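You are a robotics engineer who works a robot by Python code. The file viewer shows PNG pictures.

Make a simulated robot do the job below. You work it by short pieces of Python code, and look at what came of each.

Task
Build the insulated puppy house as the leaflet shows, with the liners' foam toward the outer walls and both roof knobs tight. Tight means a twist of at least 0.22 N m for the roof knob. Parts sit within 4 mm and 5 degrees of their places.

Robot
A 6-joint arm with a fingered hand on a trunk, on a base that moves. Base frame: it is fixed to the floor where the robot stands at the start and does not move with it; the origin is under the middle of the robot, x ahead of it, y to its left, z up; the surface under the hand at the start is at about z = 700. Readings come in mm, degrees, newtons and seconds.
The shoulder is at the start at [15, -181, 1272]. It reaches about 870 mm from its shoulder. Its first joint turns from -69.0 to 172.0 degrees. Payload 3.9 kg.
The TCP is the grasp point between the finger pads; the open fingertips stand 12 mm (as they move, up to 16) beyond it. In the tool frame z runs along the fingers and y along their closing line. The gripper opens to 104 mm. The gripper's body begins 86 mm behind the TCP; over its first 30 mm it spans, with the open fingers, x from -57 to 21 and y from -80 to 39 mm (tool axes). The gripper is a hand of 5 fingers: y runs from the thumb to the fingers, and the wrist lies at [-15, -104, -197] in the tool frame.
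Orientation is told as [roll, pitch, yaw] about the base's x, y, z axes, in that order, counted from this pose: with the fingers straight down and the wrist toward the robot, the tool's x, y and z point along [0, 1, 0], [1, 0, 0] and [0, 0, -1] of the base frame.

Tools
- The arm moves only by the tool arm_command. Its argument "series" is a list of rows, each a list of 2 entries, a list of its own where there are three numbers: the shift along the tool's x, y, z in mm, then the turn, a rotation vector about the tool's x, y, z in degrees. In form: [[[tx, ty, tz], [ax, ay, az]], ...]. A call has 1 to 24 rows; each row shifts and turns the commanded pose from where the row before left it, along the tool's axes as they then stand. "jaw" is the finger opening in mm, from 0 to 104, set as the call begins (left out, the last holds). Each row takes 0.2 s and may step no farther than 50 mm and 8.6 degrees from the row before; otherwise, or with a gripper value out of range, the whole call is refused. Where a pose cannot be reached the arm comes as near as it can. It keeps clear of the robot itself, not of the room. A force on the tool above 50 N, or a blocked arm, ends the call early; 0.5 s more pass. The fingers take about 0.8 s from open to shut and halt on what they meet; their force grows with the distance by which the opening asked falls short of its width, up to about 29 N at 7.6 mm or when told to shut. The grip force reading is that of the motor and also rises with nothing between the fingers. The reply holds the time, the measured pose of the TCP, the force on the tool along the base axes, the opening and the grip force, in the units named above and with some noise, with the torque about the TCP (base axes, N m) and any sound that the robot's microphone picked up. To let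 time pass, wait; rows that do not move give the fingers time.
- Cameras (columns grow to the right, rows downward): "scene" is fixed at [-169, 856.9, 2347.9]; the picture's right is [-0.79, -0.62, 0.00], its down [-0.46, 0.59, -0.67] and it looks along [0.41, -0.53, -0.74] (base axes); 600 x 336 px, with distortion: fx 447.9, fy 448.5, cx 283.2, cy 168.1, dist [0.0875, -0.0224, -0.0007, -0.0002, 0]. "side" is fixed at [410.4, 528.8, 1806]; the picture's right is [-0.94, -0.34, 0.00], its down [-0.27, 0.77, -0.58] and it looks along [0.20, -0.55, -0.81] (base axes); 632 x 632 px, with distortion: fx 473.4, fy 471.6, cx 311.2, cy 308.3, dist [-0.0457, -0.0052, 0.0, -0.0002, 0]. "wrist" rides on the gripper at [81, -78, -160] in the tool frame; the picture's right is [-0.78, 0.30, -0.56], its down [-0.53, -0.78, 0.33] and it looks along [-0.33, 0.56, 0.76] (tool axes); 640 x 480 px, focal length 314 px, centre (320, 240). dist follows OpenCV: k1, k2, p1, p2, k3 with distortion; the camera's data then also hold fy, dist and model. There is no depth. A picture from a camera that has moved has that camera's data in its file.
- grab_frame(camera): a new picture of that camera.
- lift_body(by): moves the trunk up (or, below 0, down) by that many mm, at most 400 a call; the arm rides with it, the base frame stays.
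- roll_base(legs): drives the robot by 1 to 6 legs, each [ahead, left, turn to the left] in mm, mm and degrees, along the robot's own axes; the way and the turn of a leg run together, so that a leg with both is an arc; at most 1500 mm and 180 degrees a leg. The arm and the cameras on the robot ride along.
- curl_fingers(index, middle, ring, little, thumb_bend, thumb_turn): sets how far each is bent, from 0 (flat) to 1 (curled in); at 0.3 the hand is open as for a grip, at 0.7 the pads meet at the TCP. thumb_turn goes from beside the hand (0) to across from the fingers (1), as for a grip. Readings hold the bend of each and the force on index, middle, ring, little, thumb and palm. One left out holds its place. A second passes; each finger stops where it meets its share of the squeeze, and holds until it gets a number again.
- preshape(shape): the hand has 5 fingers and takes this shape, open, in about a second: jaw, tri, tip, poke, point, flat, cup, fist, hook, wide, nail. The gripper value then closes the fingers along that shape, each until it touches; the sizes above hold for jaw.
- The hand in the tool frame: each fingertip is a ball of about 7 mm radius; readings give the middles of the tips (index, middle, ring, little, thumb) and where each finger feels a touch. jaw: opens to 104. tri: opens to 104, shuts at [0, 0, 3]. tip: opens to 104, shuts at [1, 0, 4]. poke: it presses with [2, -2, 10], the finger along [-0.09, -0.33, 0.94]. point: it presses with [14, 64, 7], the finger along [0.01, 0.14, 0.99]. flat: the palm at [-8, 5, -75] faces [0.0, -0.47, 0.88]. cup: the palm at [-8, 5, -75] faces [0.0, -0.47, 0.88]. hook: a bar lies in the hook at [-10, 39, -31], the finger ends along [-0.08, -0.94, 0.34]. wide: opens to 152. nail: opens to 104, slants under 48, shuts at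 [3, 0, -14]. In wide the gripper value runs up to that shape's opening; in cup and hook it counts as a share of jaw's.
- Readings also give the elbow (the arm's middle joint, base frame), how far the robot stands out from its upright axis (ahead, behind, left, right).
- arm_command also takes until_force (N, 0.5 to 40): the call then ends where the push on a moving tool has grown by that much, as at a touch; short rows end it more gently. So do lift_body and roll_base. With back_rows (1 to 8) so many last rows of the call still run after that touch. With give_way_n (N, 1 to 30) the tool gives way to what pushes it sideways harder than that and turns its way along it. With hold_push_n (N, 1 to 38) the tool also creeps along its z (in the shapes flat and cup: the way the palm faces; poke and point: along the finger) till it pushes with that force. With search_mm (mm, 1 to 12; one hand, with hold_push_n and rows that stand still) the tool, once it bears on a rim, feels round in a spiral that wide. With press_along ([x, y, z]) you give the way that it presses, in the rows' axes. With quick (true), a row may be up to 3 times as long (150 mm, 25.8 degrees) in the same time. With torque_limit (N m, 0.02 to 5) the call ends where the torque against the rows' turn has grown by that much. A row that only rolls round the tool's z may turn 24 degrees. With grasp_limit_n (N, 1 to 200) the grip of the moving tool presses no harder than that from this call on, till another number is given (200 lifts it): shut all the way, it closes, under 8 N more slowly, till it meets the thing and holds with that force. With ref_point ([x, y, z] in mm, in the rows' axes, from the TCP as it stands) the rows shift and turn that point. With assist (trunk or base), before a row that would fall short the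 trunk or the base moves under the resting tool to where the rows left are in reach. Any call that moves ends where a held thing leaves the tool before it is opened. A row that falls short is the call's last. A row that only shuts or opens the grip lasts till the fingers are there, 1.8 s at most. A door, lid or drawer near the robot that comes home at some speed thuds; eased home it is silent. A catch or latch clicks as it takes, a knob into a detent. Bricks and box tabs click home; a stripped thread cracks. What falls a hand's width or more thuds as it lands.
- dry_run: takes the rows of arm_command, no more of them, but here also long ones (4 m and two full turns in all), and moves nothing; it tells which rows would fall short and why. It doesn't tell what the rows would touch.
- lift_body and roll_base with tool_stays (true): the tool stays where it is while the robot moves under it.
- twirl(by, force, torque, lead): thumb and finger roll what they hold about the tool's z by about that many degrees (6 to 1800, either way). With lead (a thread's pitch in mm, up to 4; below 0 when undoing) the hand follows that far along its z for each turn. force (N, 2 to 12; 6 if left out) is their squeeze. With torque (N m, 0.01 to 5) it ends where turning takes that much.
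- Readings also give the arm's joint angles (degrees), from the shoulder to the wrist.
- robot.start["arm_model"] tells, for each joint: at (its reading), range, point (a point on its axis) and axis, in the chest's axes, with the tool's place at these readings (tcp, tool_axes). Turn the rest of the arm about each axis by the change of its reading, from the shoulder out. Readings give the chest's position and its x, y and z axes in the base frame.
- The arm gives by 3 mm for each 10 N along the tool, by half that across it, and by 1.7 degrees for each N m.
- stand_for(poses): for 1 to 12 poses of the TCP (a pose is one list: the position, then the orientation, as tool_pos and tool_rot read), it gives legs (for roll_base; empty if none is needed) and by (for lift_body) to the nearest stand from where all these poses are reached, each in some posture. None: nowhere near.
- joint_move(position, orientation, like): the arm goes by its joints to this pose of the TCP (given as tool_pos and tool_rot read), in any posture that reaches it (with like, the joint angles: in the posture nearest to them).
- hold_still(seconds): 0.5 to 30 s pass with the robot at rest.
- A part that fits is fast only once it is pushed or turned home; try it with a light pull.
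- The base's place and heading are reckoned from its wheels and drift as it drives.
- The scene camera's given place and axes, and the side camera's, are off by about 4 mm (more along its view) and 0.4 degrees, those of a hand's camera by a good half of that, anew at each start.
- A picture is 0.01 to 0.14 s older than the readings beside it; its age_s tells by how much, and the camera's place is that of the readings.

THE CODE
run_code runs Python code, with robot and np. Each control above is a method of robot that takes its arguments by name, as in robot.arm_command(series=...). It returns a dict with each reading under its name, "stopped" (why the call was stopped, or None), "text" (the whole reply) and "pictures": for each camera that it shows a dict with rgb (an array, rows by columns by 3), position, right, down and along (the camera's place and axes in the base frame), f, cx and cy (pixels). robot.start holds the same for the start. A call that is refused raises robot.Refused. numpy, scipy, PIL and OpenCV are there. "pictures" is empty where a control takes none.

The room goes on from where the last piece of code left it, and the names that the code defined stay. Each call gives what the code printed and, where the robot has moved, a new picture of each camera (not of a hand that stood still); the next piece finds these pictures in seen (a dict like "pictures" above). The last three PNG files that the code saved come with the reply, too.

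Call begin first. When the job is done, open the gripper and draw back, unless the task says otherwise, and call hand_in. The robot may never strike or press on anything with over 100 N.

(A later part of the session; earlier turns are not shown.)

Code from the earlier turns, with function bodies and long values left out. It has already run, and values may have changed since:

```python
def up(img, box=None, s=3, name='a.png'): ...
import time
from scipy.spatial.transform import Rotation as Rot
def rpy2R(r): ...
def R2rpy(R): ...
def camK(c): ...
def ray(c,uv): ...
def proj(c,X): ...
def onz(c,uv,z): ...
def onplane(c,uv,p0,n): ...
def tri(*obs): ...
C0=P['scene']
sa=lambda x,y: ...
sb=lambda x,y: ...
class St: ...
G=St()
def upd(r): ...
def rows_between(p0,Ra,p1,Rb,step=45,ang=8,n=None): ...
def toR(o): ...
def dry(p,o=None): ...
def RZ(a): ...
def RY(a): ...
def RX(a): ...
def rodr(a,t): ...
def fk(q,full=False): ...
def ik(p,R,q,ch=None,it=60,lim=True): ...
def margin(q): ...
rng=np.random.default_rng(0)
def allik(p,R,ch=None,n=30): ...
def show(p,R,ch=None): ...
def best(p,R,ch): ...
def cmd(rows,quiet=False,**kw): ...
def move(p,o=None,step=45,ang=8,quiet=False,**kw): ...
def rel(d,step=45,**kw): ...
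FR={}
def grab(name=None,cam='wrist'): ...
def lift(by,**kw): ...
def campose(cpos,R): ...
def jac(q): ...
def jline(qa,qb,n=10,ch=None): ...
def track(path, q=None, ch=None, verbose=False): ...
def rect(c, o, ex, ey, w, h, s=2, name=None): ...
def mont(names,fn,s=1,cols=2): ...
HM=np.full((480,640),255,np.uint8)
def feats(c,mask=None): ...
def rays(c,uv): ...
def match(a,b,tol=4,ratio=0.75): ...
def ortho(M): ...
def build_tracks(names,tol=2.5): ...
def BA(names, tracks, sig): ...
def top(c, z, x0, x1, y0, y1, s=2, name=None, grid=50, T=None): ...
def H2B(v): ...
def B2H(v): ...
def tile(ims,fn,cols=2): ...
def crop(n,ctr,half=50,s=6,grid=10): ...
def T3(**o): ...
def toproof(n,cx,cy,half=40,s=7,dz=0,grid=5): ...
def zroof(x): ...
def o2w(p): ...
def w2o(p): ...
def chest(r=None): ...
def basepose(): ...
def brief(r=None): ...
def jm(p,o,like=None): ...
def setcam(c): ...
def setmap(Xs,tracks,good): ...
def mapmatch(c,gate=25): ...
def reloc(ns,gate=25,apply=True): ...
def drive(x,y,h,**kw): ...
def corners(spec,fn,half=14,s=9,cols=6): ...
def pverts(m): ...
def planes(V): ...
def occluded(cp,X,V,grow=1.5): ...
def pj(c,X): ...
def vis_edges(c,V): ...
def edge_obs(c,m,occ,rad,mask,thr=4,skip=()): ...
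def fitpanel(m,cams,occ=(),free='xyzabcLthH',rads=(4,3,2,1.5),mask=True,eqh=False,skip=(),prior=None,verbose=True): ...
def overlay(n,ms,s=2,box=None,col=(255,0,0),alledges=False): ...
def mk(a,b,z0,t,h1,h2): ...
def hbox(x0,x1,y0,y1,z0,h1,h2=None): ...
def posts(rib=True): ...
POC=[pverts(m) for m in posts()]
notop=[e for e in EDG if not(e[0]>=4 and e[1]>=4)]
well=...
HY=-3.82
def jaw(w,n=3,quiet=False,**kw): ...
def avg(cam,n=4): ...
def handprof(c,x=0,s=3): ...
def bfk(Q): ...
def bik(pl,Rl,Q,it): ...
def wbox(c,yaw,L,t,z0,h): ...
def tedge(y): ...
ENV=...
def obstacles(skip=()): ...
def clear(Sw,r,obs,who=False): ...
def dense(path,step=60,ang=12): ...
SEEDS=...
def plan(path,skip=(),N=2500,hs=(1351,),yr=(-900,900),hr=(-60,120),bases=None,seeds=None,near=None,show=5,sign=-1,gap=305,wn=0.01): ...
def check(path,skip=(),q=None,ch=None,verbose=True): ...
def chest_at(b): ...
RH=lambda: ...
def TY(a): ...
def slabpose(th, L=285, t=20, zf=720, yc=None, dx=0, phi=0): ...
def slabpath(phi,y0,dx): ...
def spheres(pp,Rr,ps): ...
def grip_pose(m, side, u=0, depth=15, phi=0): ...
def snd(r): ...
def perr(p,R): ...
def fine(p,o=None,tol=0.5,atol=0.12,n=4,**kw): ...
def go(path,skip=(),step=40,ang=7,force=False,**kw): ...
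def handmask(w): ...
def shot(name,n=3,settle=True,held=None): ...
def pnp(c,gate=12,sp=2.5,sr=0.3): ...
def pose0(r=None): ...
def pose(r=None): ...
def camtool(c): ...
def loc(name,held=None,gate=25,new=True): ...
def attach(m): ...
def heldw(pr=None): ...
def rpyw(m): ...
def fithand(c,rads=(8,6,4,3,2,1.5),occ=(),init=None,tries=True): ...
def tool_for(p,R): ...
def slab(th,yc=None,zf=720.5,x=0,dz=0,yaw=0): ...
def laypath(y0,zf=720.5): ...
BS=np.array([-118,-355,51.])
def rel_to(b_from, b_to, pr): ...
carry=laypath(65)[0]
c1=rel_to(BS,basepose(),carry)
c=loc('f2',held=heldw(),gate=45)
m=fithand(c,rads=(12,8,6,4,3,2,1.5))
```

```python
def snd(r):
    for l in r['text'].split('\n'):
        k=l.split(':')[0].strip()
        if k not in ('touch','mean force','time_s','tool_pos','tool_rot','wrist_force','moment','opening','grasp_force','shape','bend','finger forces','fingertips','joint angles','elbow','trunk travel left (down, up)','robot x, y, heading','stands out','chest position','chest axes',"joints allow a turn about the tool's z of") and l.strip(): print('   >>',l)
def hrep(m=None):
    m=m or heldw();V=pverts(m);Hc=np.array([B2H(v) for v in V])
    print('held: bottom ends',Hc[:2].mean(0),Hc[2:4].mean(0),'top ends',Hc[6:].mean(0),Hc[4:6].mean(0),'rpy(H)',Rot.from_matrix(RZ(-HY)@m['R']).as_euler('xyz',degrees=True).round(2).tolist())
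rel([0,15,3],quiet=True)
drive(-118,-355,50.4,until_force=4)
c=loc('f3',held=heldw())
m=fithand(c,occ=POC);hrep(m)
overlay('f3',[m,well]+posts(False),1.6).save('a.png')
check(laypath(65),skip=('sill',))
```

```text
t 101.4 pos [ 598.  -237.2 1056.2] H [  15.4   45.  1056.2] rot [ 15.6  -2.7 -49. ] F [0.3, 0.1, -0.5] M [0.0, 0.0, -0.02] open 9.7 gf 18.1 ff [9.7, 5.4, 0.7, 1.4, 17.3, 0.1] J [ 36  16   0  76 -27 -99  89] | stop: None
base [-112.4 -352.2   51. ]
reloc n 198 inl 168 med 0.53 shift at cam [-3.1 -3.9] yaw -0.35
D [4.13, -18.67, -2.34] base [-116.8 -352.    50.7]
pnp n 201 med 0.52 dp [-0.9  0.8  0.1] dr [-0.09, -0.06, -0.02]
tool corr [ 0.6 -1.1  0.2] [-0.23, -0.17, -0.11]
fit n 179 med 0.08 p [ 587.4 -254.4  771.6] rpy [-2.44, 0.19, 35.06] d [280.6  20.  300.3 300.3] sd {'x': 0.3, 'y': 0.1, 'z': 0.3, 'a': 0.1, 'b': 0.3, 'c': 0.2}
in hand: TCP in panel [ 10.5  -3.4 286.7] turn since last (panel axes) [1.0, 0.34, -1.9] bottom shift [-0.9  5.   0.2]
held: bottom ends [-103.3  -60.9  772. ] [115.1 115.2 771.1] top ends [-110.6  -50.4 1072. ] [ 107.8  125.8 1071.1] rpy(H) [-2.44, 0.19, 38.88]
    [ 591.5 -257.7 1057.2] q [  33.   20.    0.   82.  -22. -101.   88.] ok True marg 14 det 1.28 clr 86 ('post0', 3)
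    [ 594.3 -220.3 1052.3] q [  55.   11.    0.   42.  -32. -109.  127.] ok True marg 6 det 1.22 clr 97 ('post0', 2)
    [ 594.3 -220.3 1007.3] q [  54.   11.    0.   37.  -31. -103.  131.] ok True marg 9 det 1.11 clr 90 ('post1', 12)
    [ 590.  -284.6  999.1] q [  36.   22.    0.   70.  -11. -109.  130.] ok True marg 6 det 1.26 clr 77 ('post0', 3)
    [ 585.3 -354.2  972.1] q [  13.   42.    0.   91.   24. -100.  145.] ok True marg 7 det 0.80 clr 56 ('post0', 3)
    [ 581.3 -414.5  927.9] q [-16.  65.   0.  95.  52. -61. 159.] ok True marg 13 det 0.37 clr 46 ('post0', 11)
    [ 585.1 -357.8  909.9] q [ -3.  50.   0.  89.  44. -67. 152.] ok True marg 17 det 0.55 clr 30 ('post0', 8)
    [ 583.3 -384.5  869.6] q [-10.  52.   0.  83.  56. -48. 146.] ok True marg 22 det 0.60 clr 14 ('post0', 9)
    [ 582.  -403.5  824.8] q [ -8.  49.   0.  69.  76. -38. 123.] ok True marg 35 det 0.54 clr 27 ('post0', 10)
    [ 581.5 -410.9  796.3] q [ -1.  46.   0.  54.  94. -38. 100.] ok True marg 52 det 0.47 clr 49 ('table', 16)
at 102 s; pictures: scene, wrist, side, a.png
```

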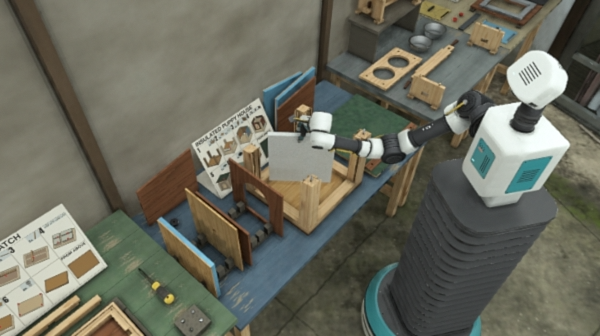

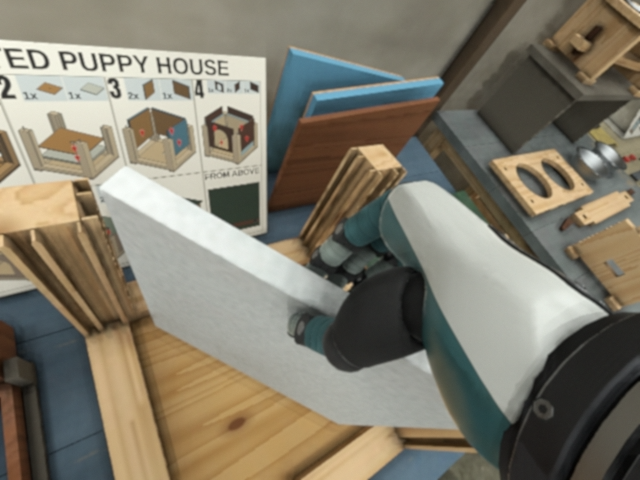

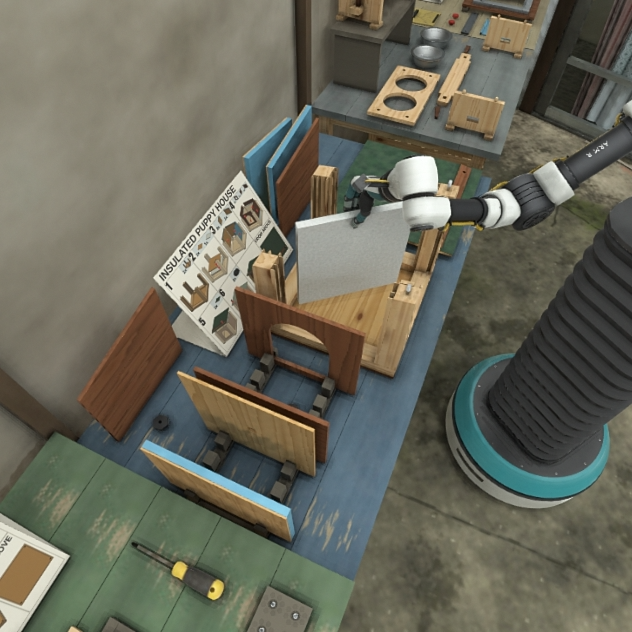

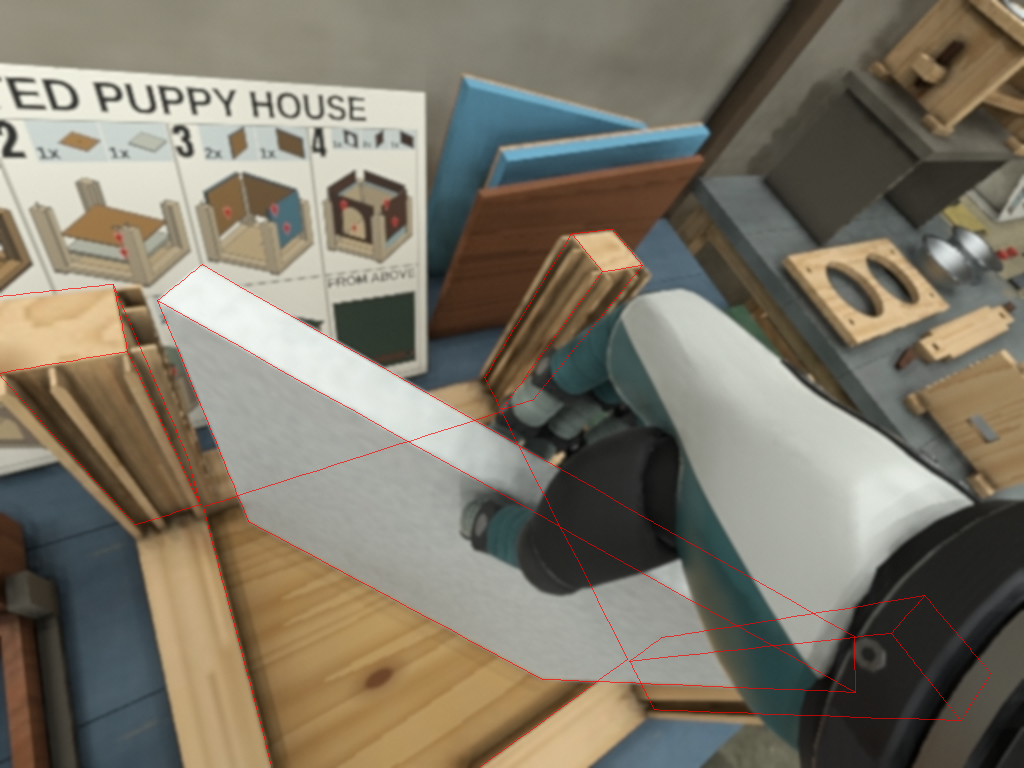

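```python
go([slab(88,30,dz=48,yaw=20),slab(84,80,dz=38)],skip=('sill',),step=15,ang=4)
c=loc('f4',held=heldw())
m=fithand(c,occ=POC);hrep(m)
wf=fitpanel(well,[c],POC+[pverts(m)],free='xy',skip=notop,rads=(3,2,1.5));print('well seen at',B2H(wf['p']))
overlay('f4',[m,well]+posts(False),1.6).save('a.png')
```

```text
[ 596.2 -251.1 1055.3] q [  42.   16.    0.   67.  -28. -106.  105.] ok True marg 9 det 1.41 clr 103 ('post0', 2)
    [ 593.9 -225.3 1044.3] q [  52.   13.    0.   49.  -28. -109.  127.] ok True marg 6 det 1.30 clr 118 ('post0', 2)
t 105.8 pos [ 594.  -224.5 1044.4] H [  10.5   57.4 1044.4] rot [ 16.1   5.5 -87.9] F [0.1, -0.2, -0.2] M [-0.02, 0.0, 0.0] open 10.4 gf 17.6 ff [9.7, 5.6, 1.4, 1.4, 17.8, 0.0] J [  52   13    0   48  -27 -108  127] | stop: None
reloc n 75 inl 62 med 0.64 shift at cam [-0.7 -1.7] yaw 0.01
D [3.35, -20.56, -2.33] base [-117.6 -353.9   50.7]
pnp n 73 med 0.62 dp [-1.1  1.5 -1.2] dr [-0.18, -0.17, -0.04]
tool corr [-0.5 -0.7  0.5] [-0.25, -0.27, -0.12]
fit n 176 med 0.16 p [ 582.7 -193.4  759.6] rpy [5.66, 0.11, -3.73] d [280.6  20.  300.3 300.3] sd {'x': 0.4, 'y': 0.1, 'z': 0.3, 'a': 0.1, 'b': 0.4, 'c': 0.2}
in hand: TCP in panel [ 10.9  -3.5 286.7] turn since last (panel axes) [-0.28, 0.07, -0.32] bottom shift [-0.8 -1.2  0. ]
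held: bottom ends [-143.1   87.5  759.8] [137.5  88.  759.3] top ends [-142.5   57.9 1058.7] [ 138.1   58.3 1058.1] rpy(H) [5.66, 0.11, 0.09]
fit n 90 med 0.17 p [ 579.5 -281.2  720.7] rpy [0.0, 0.0, -3.76] d [282.9 303.3  26.   26. ] sd {'x': 0.2, 'y': 0.1}
well seen at [ -0.1  -0.1 720.7]
at 106 s; pictures: scene, wrist, side, a.png
```

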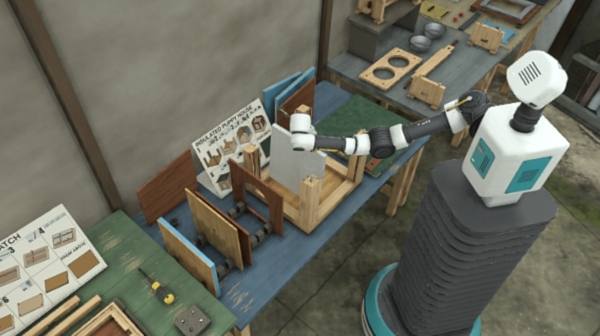

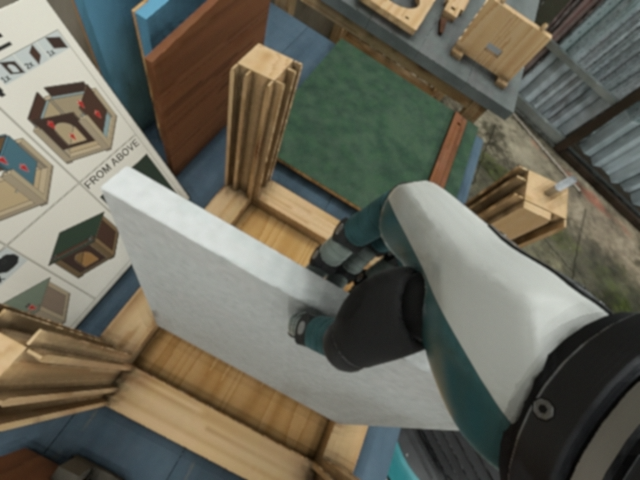

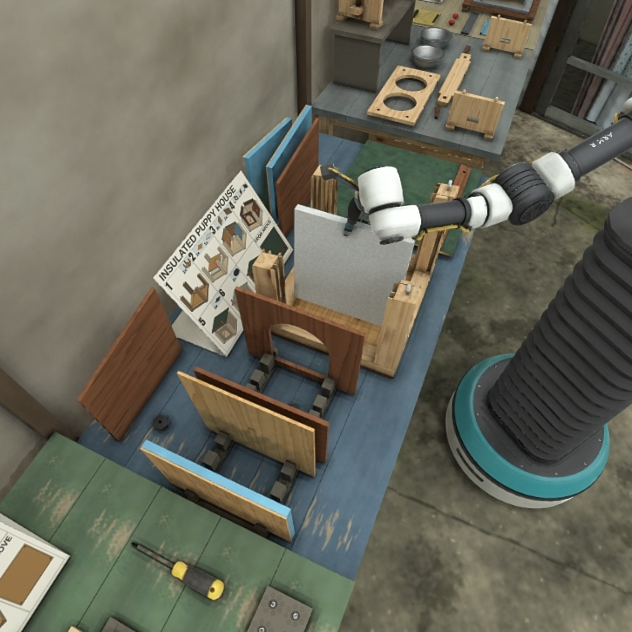

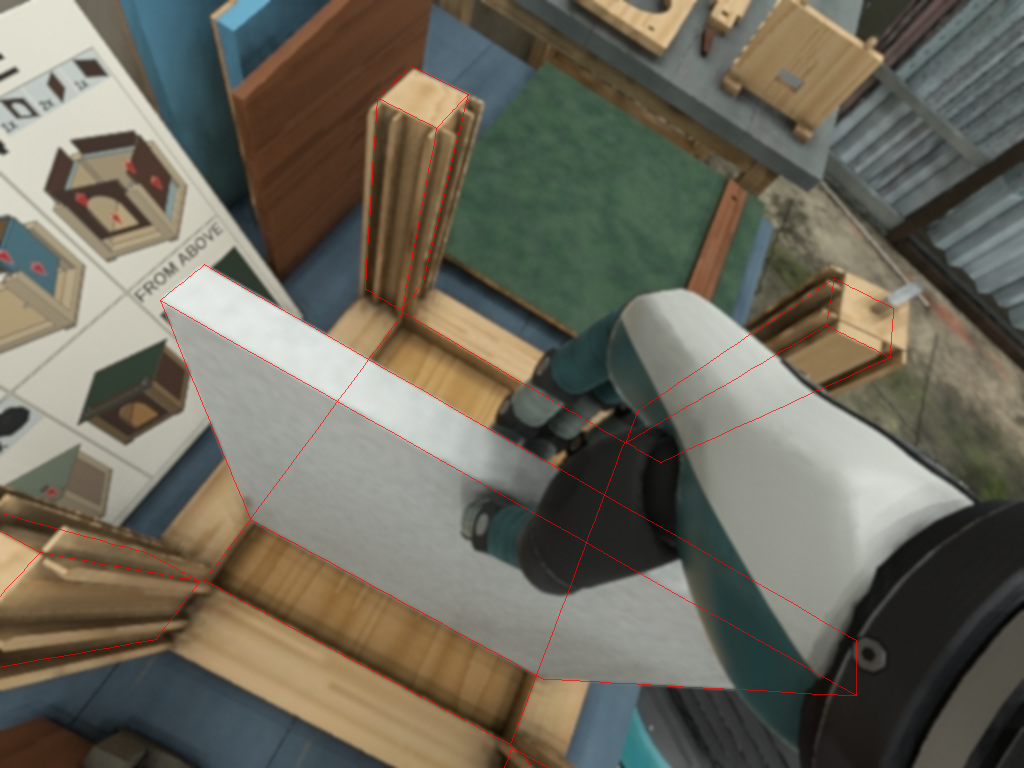

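```python
def zroof(x): return 984-0.14*(x-144.5)
POC=[pverts(m) for m in posts()]
for i,m in enumerate(posts()):
    ENV['post%d'%i]=m
    if i<2: m['d'][2:]=1060-746
def hrel(d,**kw): return rel(RZ(HY)@np.array(d,float),**kw)
hrel([2.8,0,-8],step=5,quiet=True)
c=loc('f5',held=heldw());m=fithand(c,rads=(4,3,2,1.5),occ=POC);hrep(m)
ex=-B2H(m['p'])[0];print('x err',ex)
if abs(ex)>0.7: hrel([ex,0,0],quiet=True)
r=hrel([0,0,-29],step=4,until_force=2.0)
hrep()
```

```text
reloc n 73 inl 59 med 0.62 shift at cam [-1.   1.3] yaw -0.05
D [2.43, -18.73, -2.38] base [-118.8 -352.    50.6]
pnp n 71 med 0.58 dp [-0.9  0.7 -1.3] dr [-0.09, -0.17, -0.03]
tool corr [ 1.6 -1.1 -0.1] [-0.29, -0.27, -0.03]
fit n 175 med 0.16 p [ 585.6 -193.1  750.2] rpy [5.64, 0.04, -2.43] d [280.6  20.  300.3 300.3] sd {'x': 0.4, 'y': 0.1, 'z': 0.3, 'a': 0.1, 'b': 0.3, 'c': 0.2}
in hand: TCP in panel [ 10.3  -3.3 286.5] turn since last (panel axes) [0.01, 0.06, 1.26] bottom shift [ 0.3 -0.3  0.2]
held: bottom ends [-140.2   84.8  750.3] [140.3  91.6 750.1] top ends [-139.3   55.3 1049.2] [ 141.2   62.1 1049. ] rpy(H) [5.64, 0.04, 1.39]
x err -0.023658376564326213
t 109.1 pos [ 597.3 -224.5 1029. ] H [  13.8   57.6 1029. ] rot [ 16.2   5.4 -87.9] F [0.6, 0.3, 0.3] M [0.0, -0.05, -0.01] open 10.6 gf 17.7 ff [9.2, 5.7, 1.6, 1.6, 18.2, 0.0] J [  52   13    0   45  -27 -106  128] | stop: stopped in row 4: the force on the tool changed by as much as was asked; the commanded pose now lies on the row's line, as far along as the tool got
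   >> stopped in row 4: the force on the tool changed by as much as was asked; the commanded pose now lies on the row's line, as far along as the tool got
held: bottom ends [-137.8   85.4  744.3] [142.8  92.2 744.1] top ends [-136.8   56.  1043.2] [ 143.7   62.8 1043. ] rpy(H) [5.64, 0.04, 1.39]
at 109 s; pictures: scene, wrist, side
```

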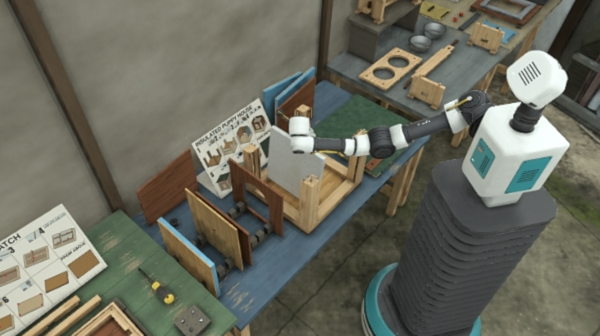

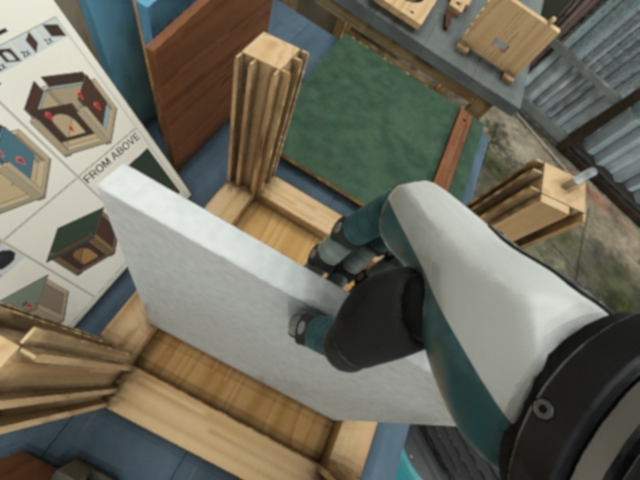

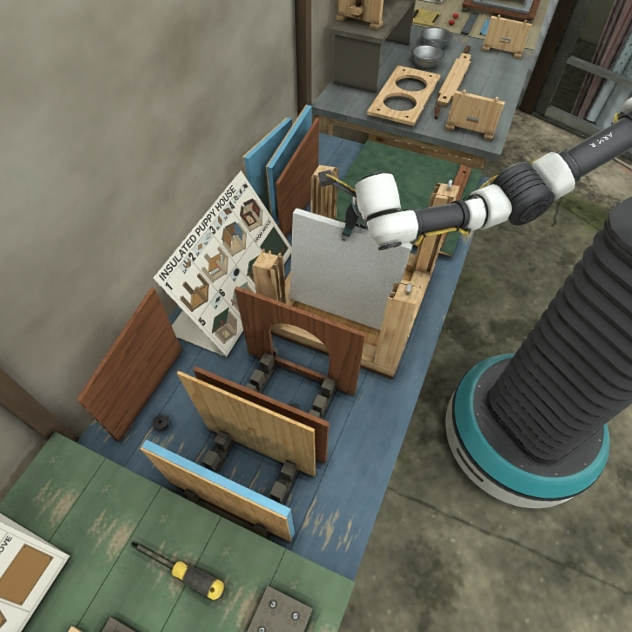

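```python
c=loc('f6',held=heldw());m=fithand(c,occ=POC);hrep(m)
overlay('f6',[m,well],3,(80,260,400,480)).save('a.png')
print(G.r['wrist_force'],G.r['moment'])
```

```text
reloc n 66 inl 53 med 0.69 shift at cam [ 1.3 -1. ] yaw 0.04
D [3.61, -20.19, -2.34] base [-117.4 -353.5   50.7]
pnp n 64 med 0.67 dp [-2.1  1.  -0.7] dr [-0.1, -0.24, 0.0]
tool corr [-1.5 -0.7 -0.2] [-0.29, -0.35, -0.07]
fit n 176 med 0.15 p [ 594.2 -193.9  744. ] rpy [5.57, -1.6, -2.5] d [280.6  20.  300.3 300.3] sd {'x': 0.4, 'y': 0.1, 'z': 0.4, 'a': 0.1, 'b': 0.3, 'c': 0.2}
in hand: TCP in panel [ 10.5  -3.3 286.4] turn since last (panel axes) [-0.07, -1.57, 0.09] bottom shift [ 7.6 -0.4 -0.1]
held: bottom ends [-131.6   84.7  740.1] [148.8  91.2 747.9] top ends [-139.3   55.4 1038.8] [ 141.2   61.8 1046.7] rpy(H) [5.57, -1.6, 1.32]
[-0.6, -0.7, 0.1] [-0.03, -0.02, -0.04]
at 110 s; pictures: scene, wrist, side, a.png
```

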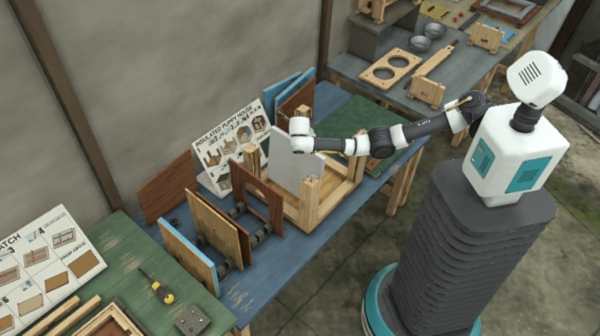

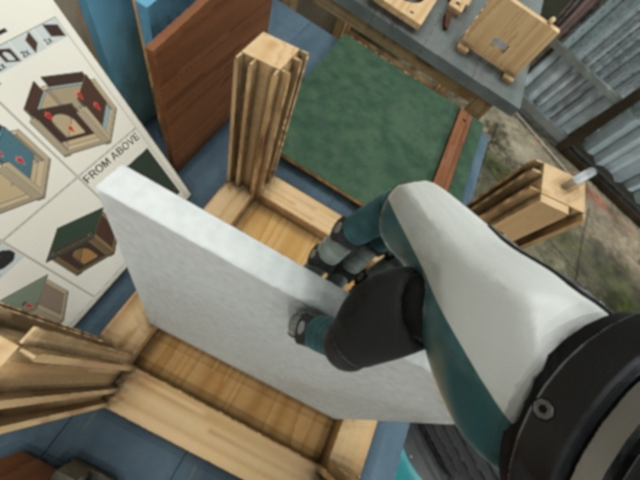

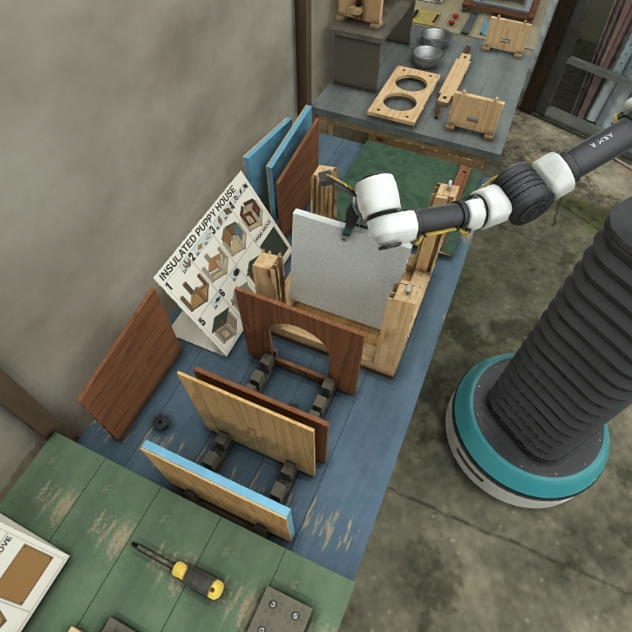

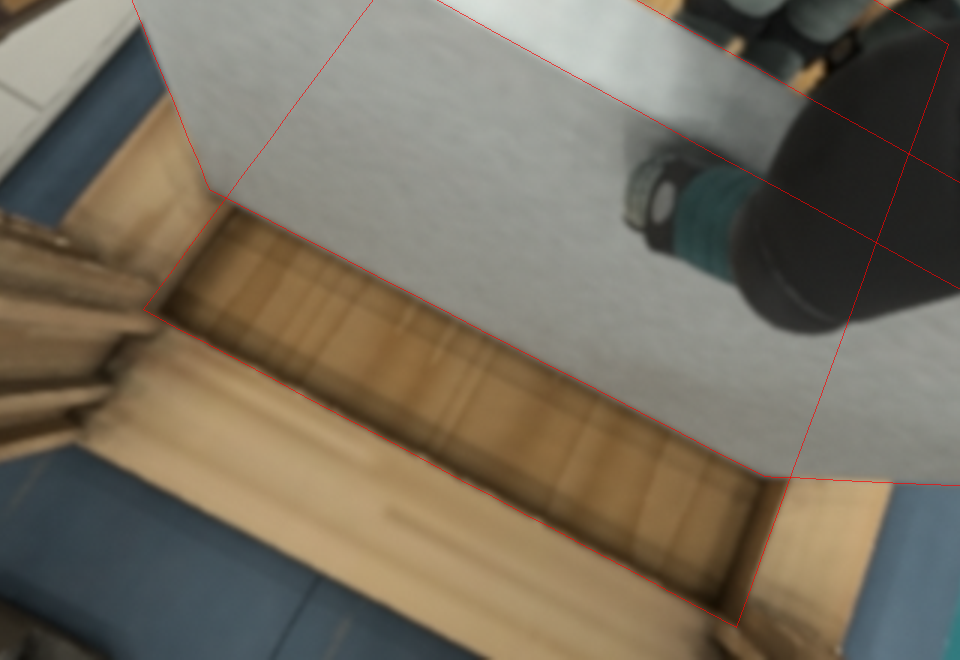

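```python
hrel([-9,0,0.5],step=3,quiet=True)
c=loc('f7',held=heldw());m=fithand(c,rads=(4,3,2,1.5),occ=POC);hrep(m)
p,R=slab(84,78,dz=16,x=-0.3)
r=move(p,R,step=3,ang=0.5,until_force=2.5)
c=loc('f8',held=heldw());m=fithand(c,rads=(6,4,3,2,1.5),occ=POC);hrep(m)
overlay('f8',[m,well],3,(80,260,400,480)).save('a.png')
```

```text
reloc n 68 inl 57 med 0.52 shift at cam [0.5 1.7] yaw 0.01
D [4.04, -18.67, -2.32] base [-116.9 -352.    50.7]
pnp n 67 med 0.53 dp [-1.3  0.5  0.6] dr [-0.04, -0.08, 0.02]
tool corr [-0.6 -3.3 -0.2] [-0.23, -0.2, -0.11]
fit n 176 med 0.18 p [ 584.6 -193.5  746.3] rpy [5.74, -1.34, -2.43] d [280.6  20.  300.3 300.3] sd {'x': 0.4, 'y': 0.1, 'z': 0.4, 'a': 0.1, 'b': 0.3, 'c': 0.2}
in hand: TCP in panel [ 10.6  -3.1 286.6] turn since last (panel axes) [0.12, 0.12, 0.07] bottom shift [-0.8  0.4 -0.1]
held: bottom ends [-141.1   84.3  743.1] [139.3  91.1 749.6] top ends [-147.4   54.1 1041.8] [ 133.    60.9 1048.3] rpy(H) [5.74, -1.34, 1.39]
t 112.5 pos [ 594.3 -229.3 1019.7] H [  11.1   52.6 1019.7] rot [ 14.9   6.  -89.5] F [-0.3, 0.4, -0.6] M [-0.01, 0.01, -0.02] open 9.8 gf 18.1 ff [9.3, 6.1, 1.5, 0.9, 17.7, 0.1] J [  53   13    0   43  -25 -106  130] | stop: None
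reloc n 59 inl 44 med 0.88 shift at cam [ 0.6 -1.1] yaw -0.04
D [4.75, -19.28, -2.37] base [-116.4 -352.6   50.6]
pnp n 57 med 0.70 dp [-3.7  1.9  0.6] dr [-0.16, -0.3, 0.03]
tool corr [-2.2 -0.7 -0.6] [-0.26, -0.44, -0.06]
fit n 176 med 0.18 p [ 584.4 -193.8  734.7] rpy [6.1, 0.1, -4.08] d [280.6  20.  300.3 300.3] sd {'x': 0.4, 'y': 0.1, 'z': 0.4, 'a': 0.1, 'b': 0.4, 'c': 0.2}
in hand: TCP in panel [ 10.8  -3.  286.7] turn since last (panel axes) [0.05, 0.54, -0.21] bottom shift [-2.8  0.2 -0. ]
held: bottom ends [-141.4   88.1  734.9] [139.2  86.8 734.4] top ends [-141.1   56.2 1033.5] [ 139.5   54.9 1033. ] rpy(H) [6.1, 0.1, -0.26]
at 113 s; pictures: scene, wrist, side, a.png
```

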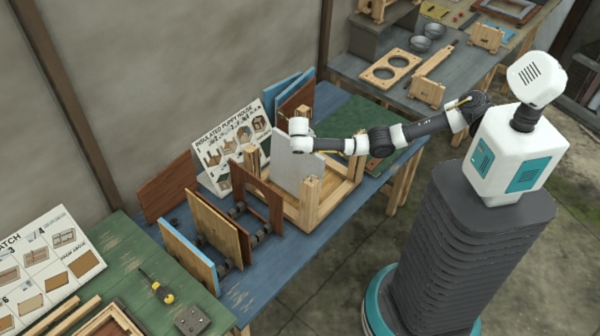

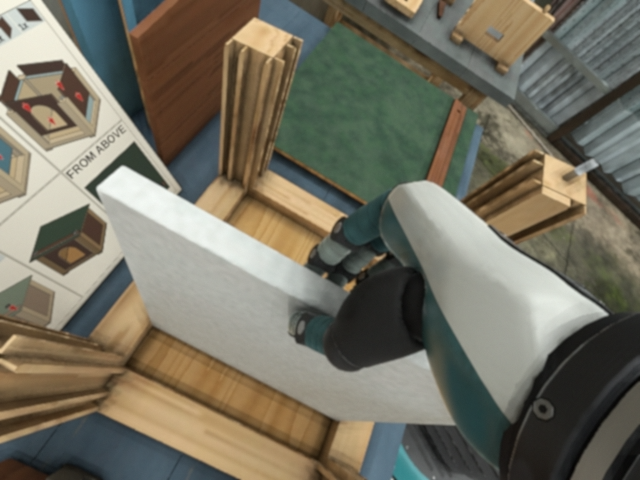

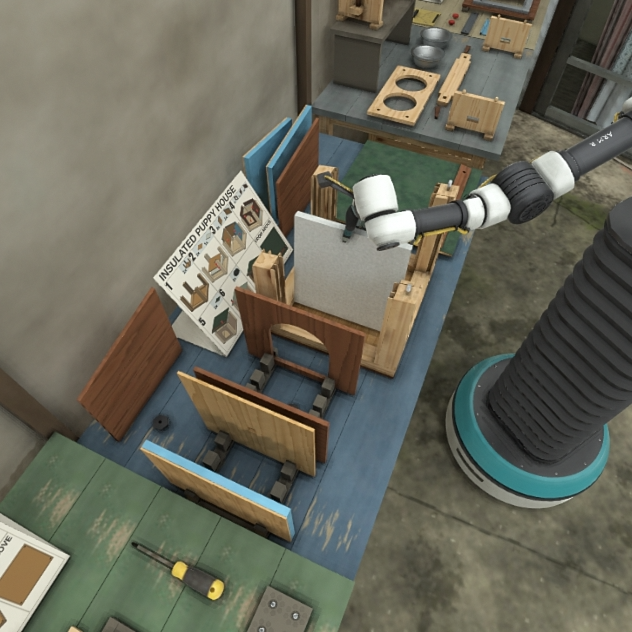

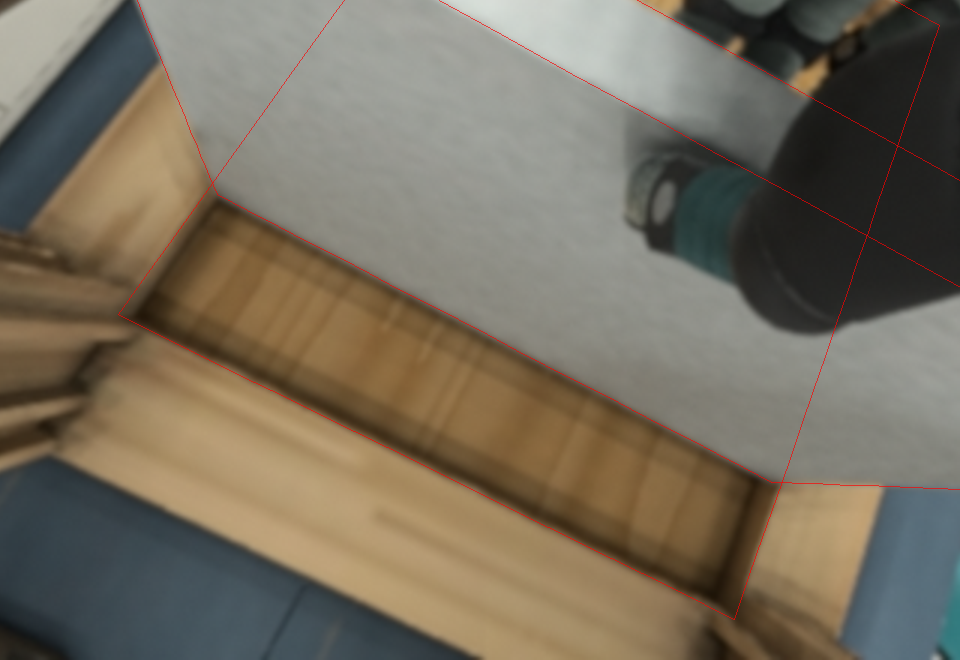

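```python
def ywall(th,gap=0): return 152-G.h['d'][1]*np.sin(np.radians(th))-gap
pth=[slab(80,82,dz=4),slab(72,95,dz=3),slab(64,112,dz=3),slab(56,ywall(56,8),dz=3),slab(50,ywall(50,5),dz=3)]
go(pth,skip=('sill',),step=8,ang=1.5,until_force=3.5)
c=loc('f9',held=heldw());m=fithand(c,occ=POC);hrep(m)
overlay('f9',[m,well]+posts(False),1.6).save('a.png')
```

```text
[ 593.  -242.8 1008.1] q [  46.   15.    0.   54.  -21. -107.  129.] ok True marg 8 det 1.32 clr 105 ('post1', 11)
    [ 591.3 -268.8  998.3] q [  37.   21.    0.   68.   -8. -109.  131.] ok True marg 6 det 1.27 clr 71 ('post0', 3)
    [ 589.9 -289.2  984.3] q [  29.   28.    0.   78.    6. -106.  137.] ok True marg 7 det 1.12 clr 49 ('post0', 3)
    [ 588.6 -308.9  965.1] q [ 20.  35.   0.  85.  20. -99. 144.] ok True marg 12 det 0.96 clr 37 ('post0', 5)
    [ 587.3 -329.   947.6] q [ 11.  42.   0.  89.  31. -89. 149.] ok True marg 23 det 0.84 clr 34 ('post0', 5)
   >> stopped in row 6: the force on the tool changed by as much as was asked; the commanded pose now lies on the row's line, as far along as the tool got
t 117.5 pos [ 591.4 -280.1  989.5] H [ 11.6   1.8 989.5] rot [ 16.6  22.8 -89.3] F [0.3, 0.4, 0.0] M [-0.05, 0.0, 0.0] open 10.9 gf 18.1 ff [9.8, 6.2, 1.2, 0.8, 17.6, 0.0] J [  34   25    0   72    1 -107  134] | stop: stopped in row 6: the force on the tool changed by as much as was asked; the commanded pose now lies on the row's line, as far along as the tool got
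Traceback (most recent call last):
  File "code48", line 4, in <module>
    go(pth,skip=('sill',),step=8,ang=1.5,until_force=3.5)
    ~~^^^^^^^^^^^^^^^^^^^^^^^^^^^^^^^^^^^^^^^^^^^^^^^^^^^
  File "code35", line 21, in go
    if r['stopped']: brief();raise RuntimeError('stopped: '+str(r['stopped']))
                             ^^^^^^^^^^^^^^^^^^^^^^^^^^^^^^^^^^^^^^^^^^^^^^^^^
RuntimeError: stopped: stopped in row 6: the force on the tool changed by as much as was asked; the commanded pose now lies on the row's line, as far along as the tool got
at 118 s; pictures: scene, wrist, side
```

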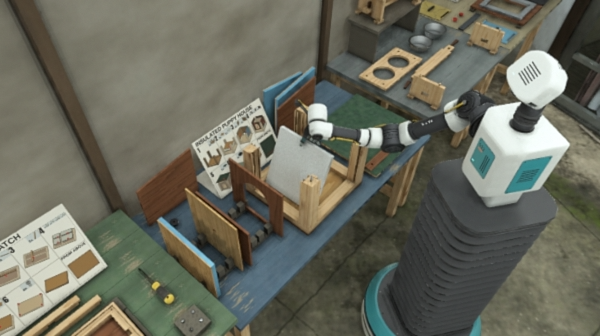

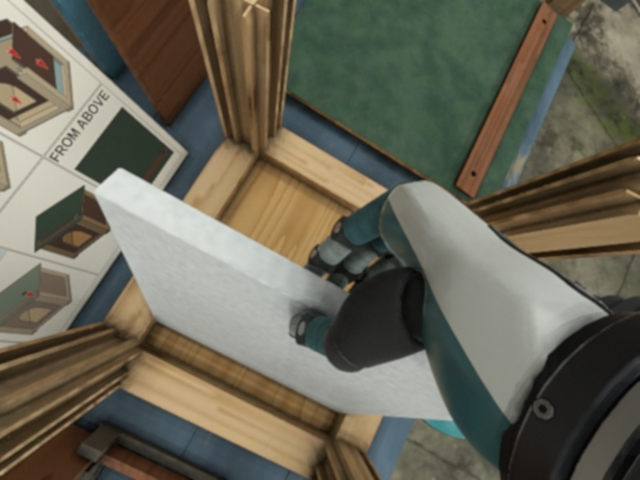

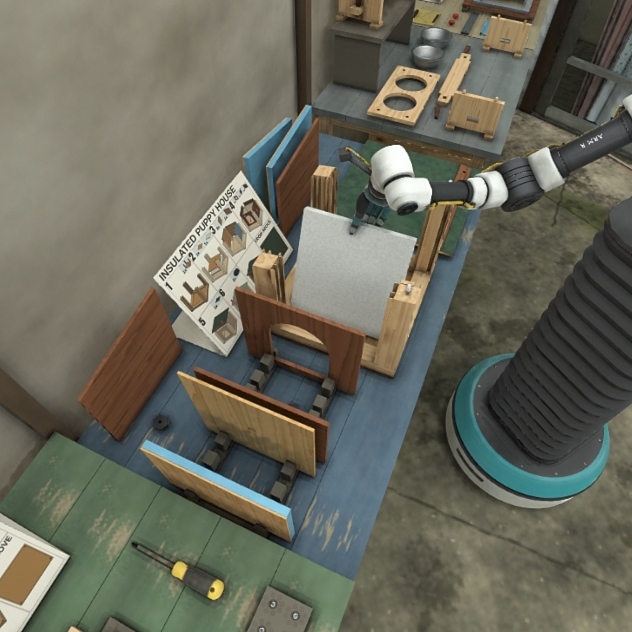

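```python
c=loc('f9',held=heldw());m=fithand(c,occ=POC);hrep(m)
wf=fitpanel(well,[c],POC+[pverts(m)],free='xy',skip=notop,rads=(3,2,1.5));print('well seen at',B2H(wf['p']))
overlay('f9',[m,well]+posts(False),1.6).save('a.png')
```

```text
reloc n 52 inl 43 med 0.46 shift at cam [-2.2  0.6] yaw 0.00
D [2.53, -18.67, -2.37] base [-118.5 -352.    50.6]
pnp n 51 med 0.50 dp [-0.3 -1.   0.3] dr [0.12, -0.02, 0.03]
tool corr [ 1.2 -3.6  0.9] [-0.05, -0.1, 0.03]
fit n 152 med 0.20 p [ 582.4 -167.9  725.8] rpy [22.91, 2.13, -3.12] d [280.6  20.  300.3 300.3] sd {'x': 0.5, 'y': 0.1, 'z': 0.5, 'a': 0.1, 'b': 0.4, 'c': 0.3}
in hand: TCP in panel [  6.3  -1.6 289.5] turn since last (panel axes) [-0.45, 1.94, 0.31] bottom shift [-5.3 -3.8 -2.4]
held: bottom ends [-145.   111.5  731. ] [135.3 114.9 720.6] top ends [-133.3   -5.3 1007.4] [147.1  -1.9 997. ] rpy(H) [22.91, 2.13, 0.7]
fit n 98 med 0.26 p [ 579.6 -281.   720.7] rpy [0.0, 0.0, -3.76] d [282.9 303.3  26.   26. ] sd {'x': 0.2, 'y': 0.1}
well seen at [ -0.1   0.1 720.7]
at 118 s; pictures: scene, wrist, side, a.png
```

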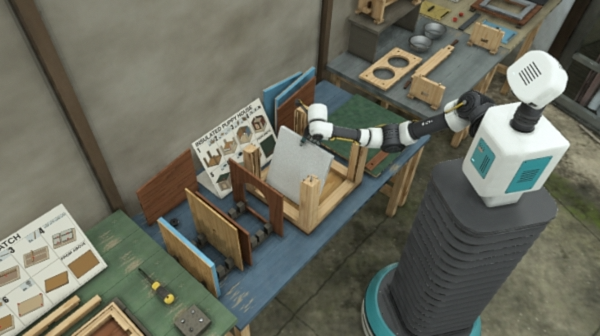

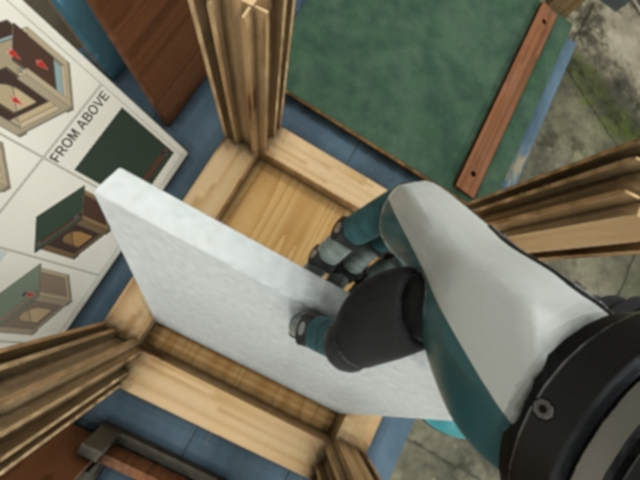

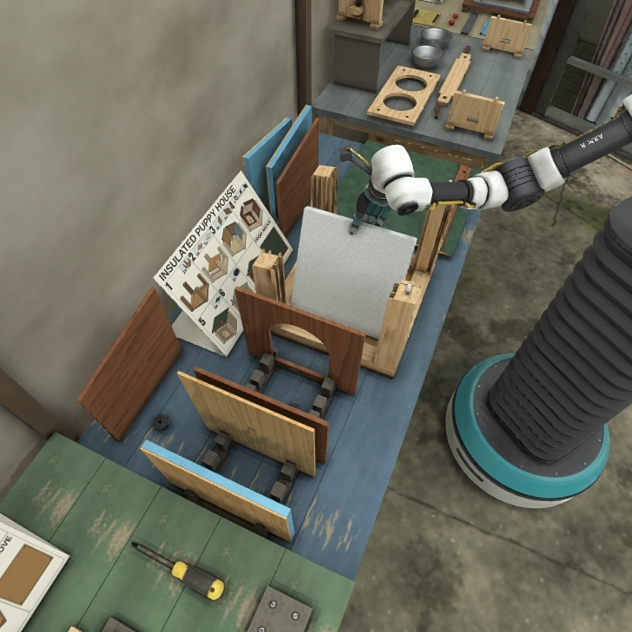

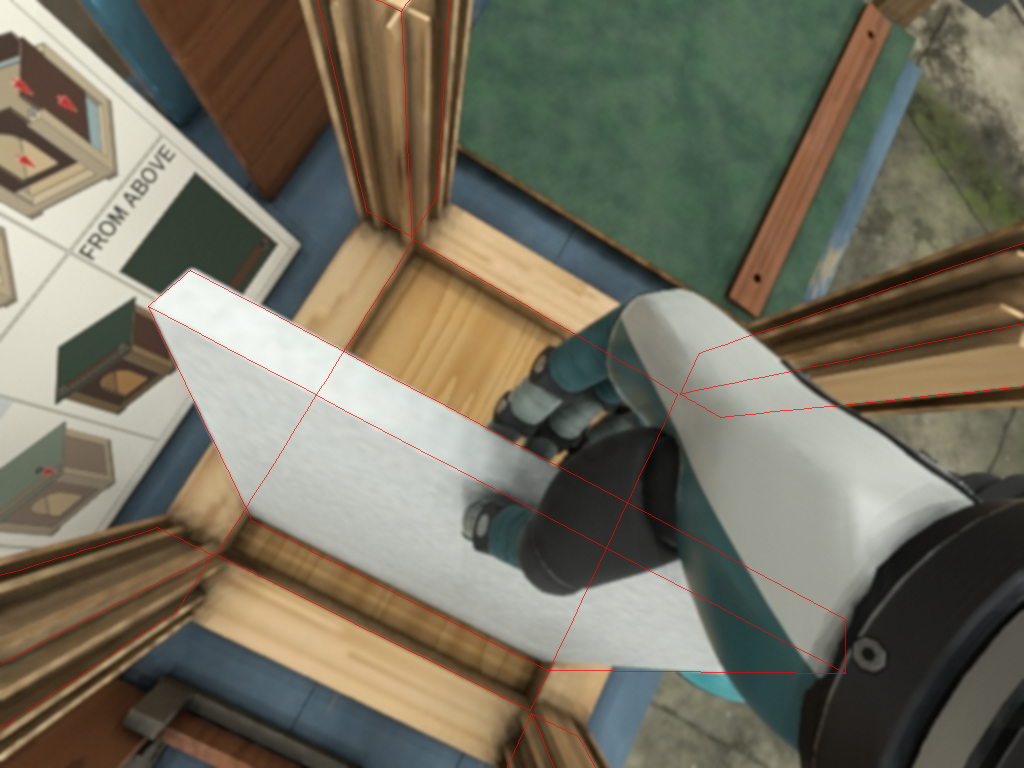

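```python
tile([overlay('f9',[m],6,(80,155,200,275)),overlay('f9',[m,well],6,(110,260,230,380)),overlay('f9',[m,well],6,(290,360,410,480)),overlay('f9',[m],6,(380,350,500,470))],'a.png')
```

```text
at 118 s; pictures: a.png
```

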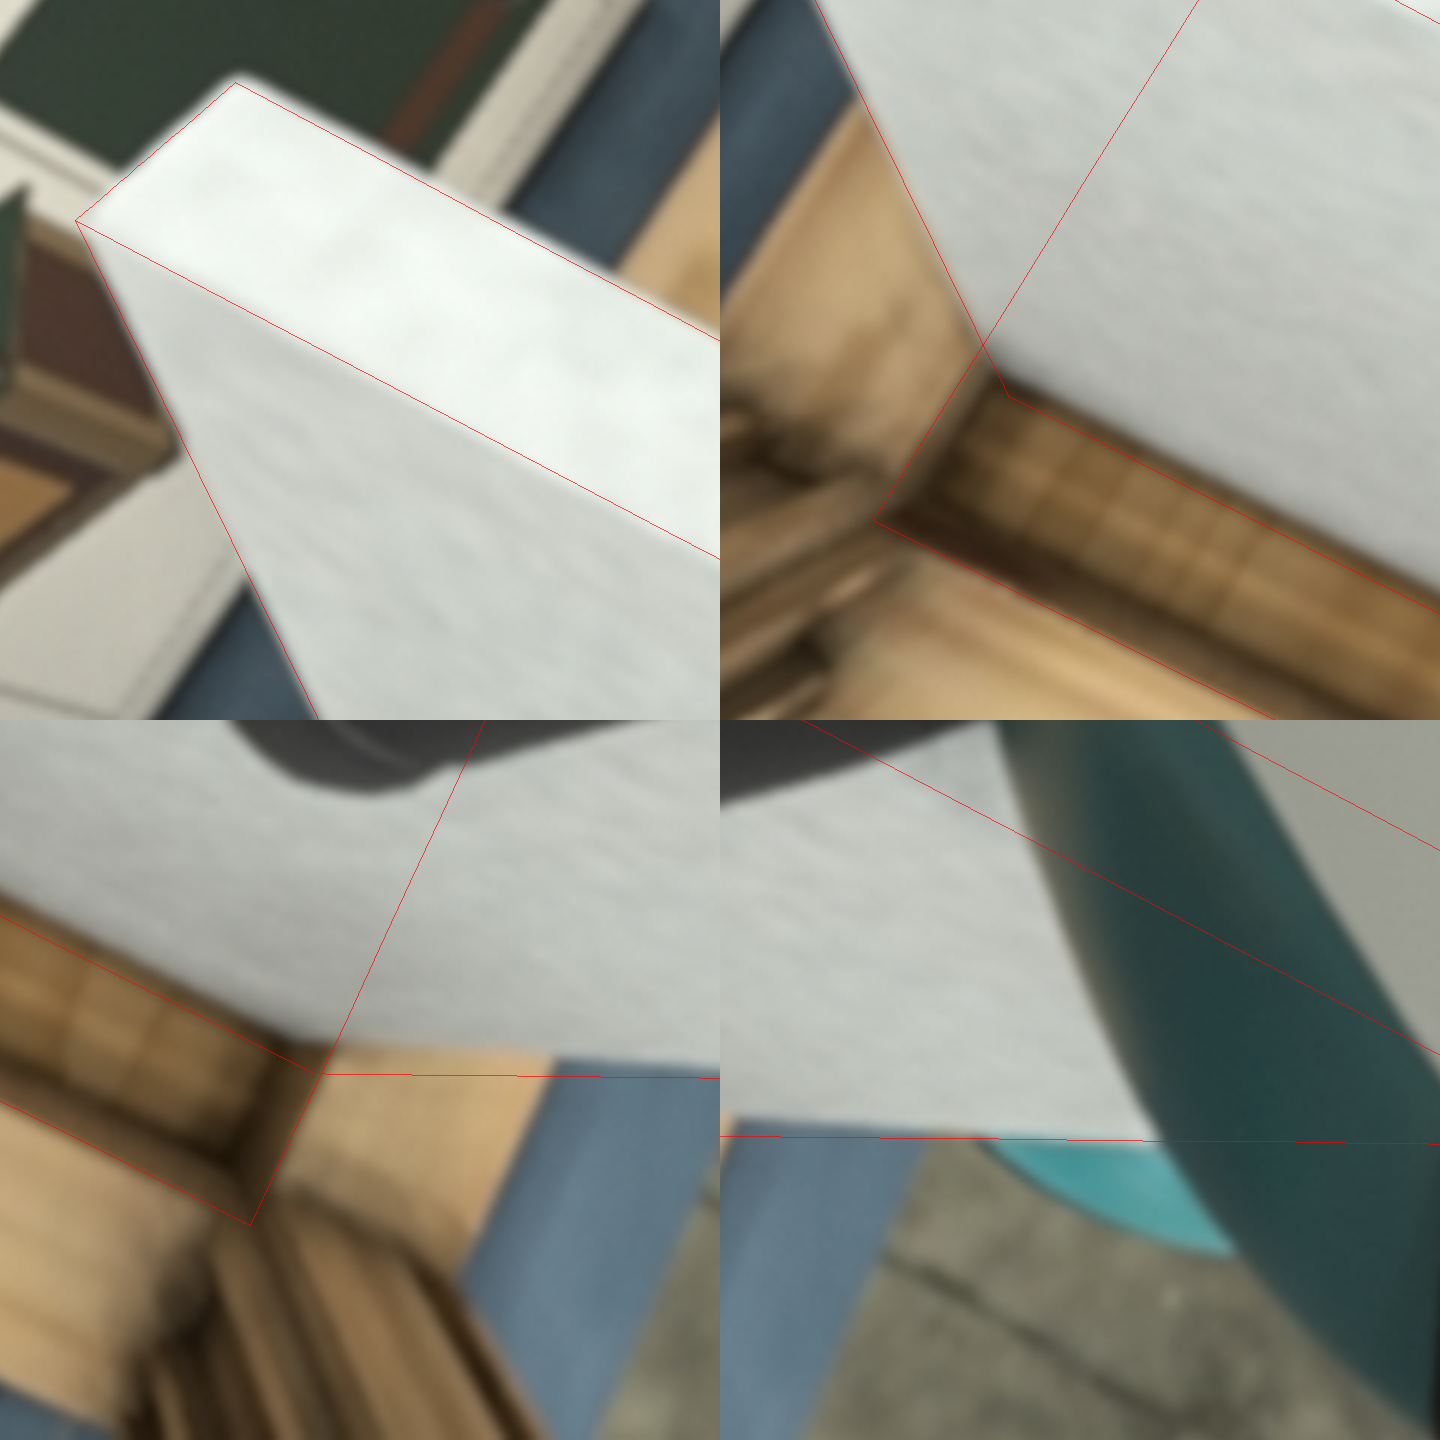

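```python
def fscore(c,m,occ):
    o=edge_obs(c,m,occ,2,c.get('mask',HM))
    if len(o)==0: return 0
    V=pverts(m);a=V[o[:,0].astype(int)];b=V[o[:,1].astype(int)]
    r=((pj(c,a+o[:,2:3]*(b-a))-o[:,3:5])*o[:,5:7]).sum(1)
    return float((o[:,7]*np.exp(-(r/0.5)**2)).sum())
def fithand(c,rads=(6,4,3,2,1.5),occ=(),h0=None,starts=((0,0,0),(-3,0,0),(3,0,0),(-6,0,0),(6,0,0),(0,2,0),(0,-2,0),(0,0,-3),(0,0,3)),free='xyzabc'):
    p,R=camtool(c);h0=h0 or G.h;out=[]
    m0={'p':p+R@h0['p'],'R':R@h0['R'],'d':h0['d'].copy()}
    for s in starts:
        Rw=m0['R']@Rot.from_rotvec(np.radians(s)).as_matrix()@m0['R'].T
        m=fitpanel({'p':p+Rw@(m0['p']-p),'R':Rw@m0['R'],'d':m0['d']},[c],occ,free=free,rads=rads,verbose=False)
        out.append((fscore(c,m,occ),m))
    print('scores',[int(s) for s,_ in out]);m=max(out,key=lambda t:t[0])[1]
    h={'p':R.T@(m['p']-p),'R':R.T@m['R'],'d':m['d'].copy()}
    dr=np.degrees(Rot.from_matrix(h0['R'].T@h['R']).as_rotvec())
    print('in hand: TCP in panel',h['R'].T@(-h['p']),'turn since last (panel axes)',dr.round(2).tolist(),'bottom shift',h0['R'].T@(h['p']-h0['p']))
    G.h=h;return m
t0=time.time()
m=fithand(FR['f9'],occ=POC);hrep(m);print(time.time()-t0)
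overlay('f9',[m,well],2.5,(60,140,500,480)).save('a.png')
```

```text
scores [95, 147, 59, 33, 66, 95, 78, 147, 147]
in hand: TCP in panel [ 10.5  -3.5 286.4] turn since last (panel axes) [-1.25, -1.99, 0.35] bottom shift [ 5.7 -4.4  2.8]
held: bottom ends [-139.4  107.5  726.9] [141.2 108.8 726.1] top ends [-138.1   -3.3 1006. ] [ 142.5   -2.  1005.2] rpy(H) [21.65, 0.16, 0.27]
4.197984457015991
at 118 s; pictures: a.png
```

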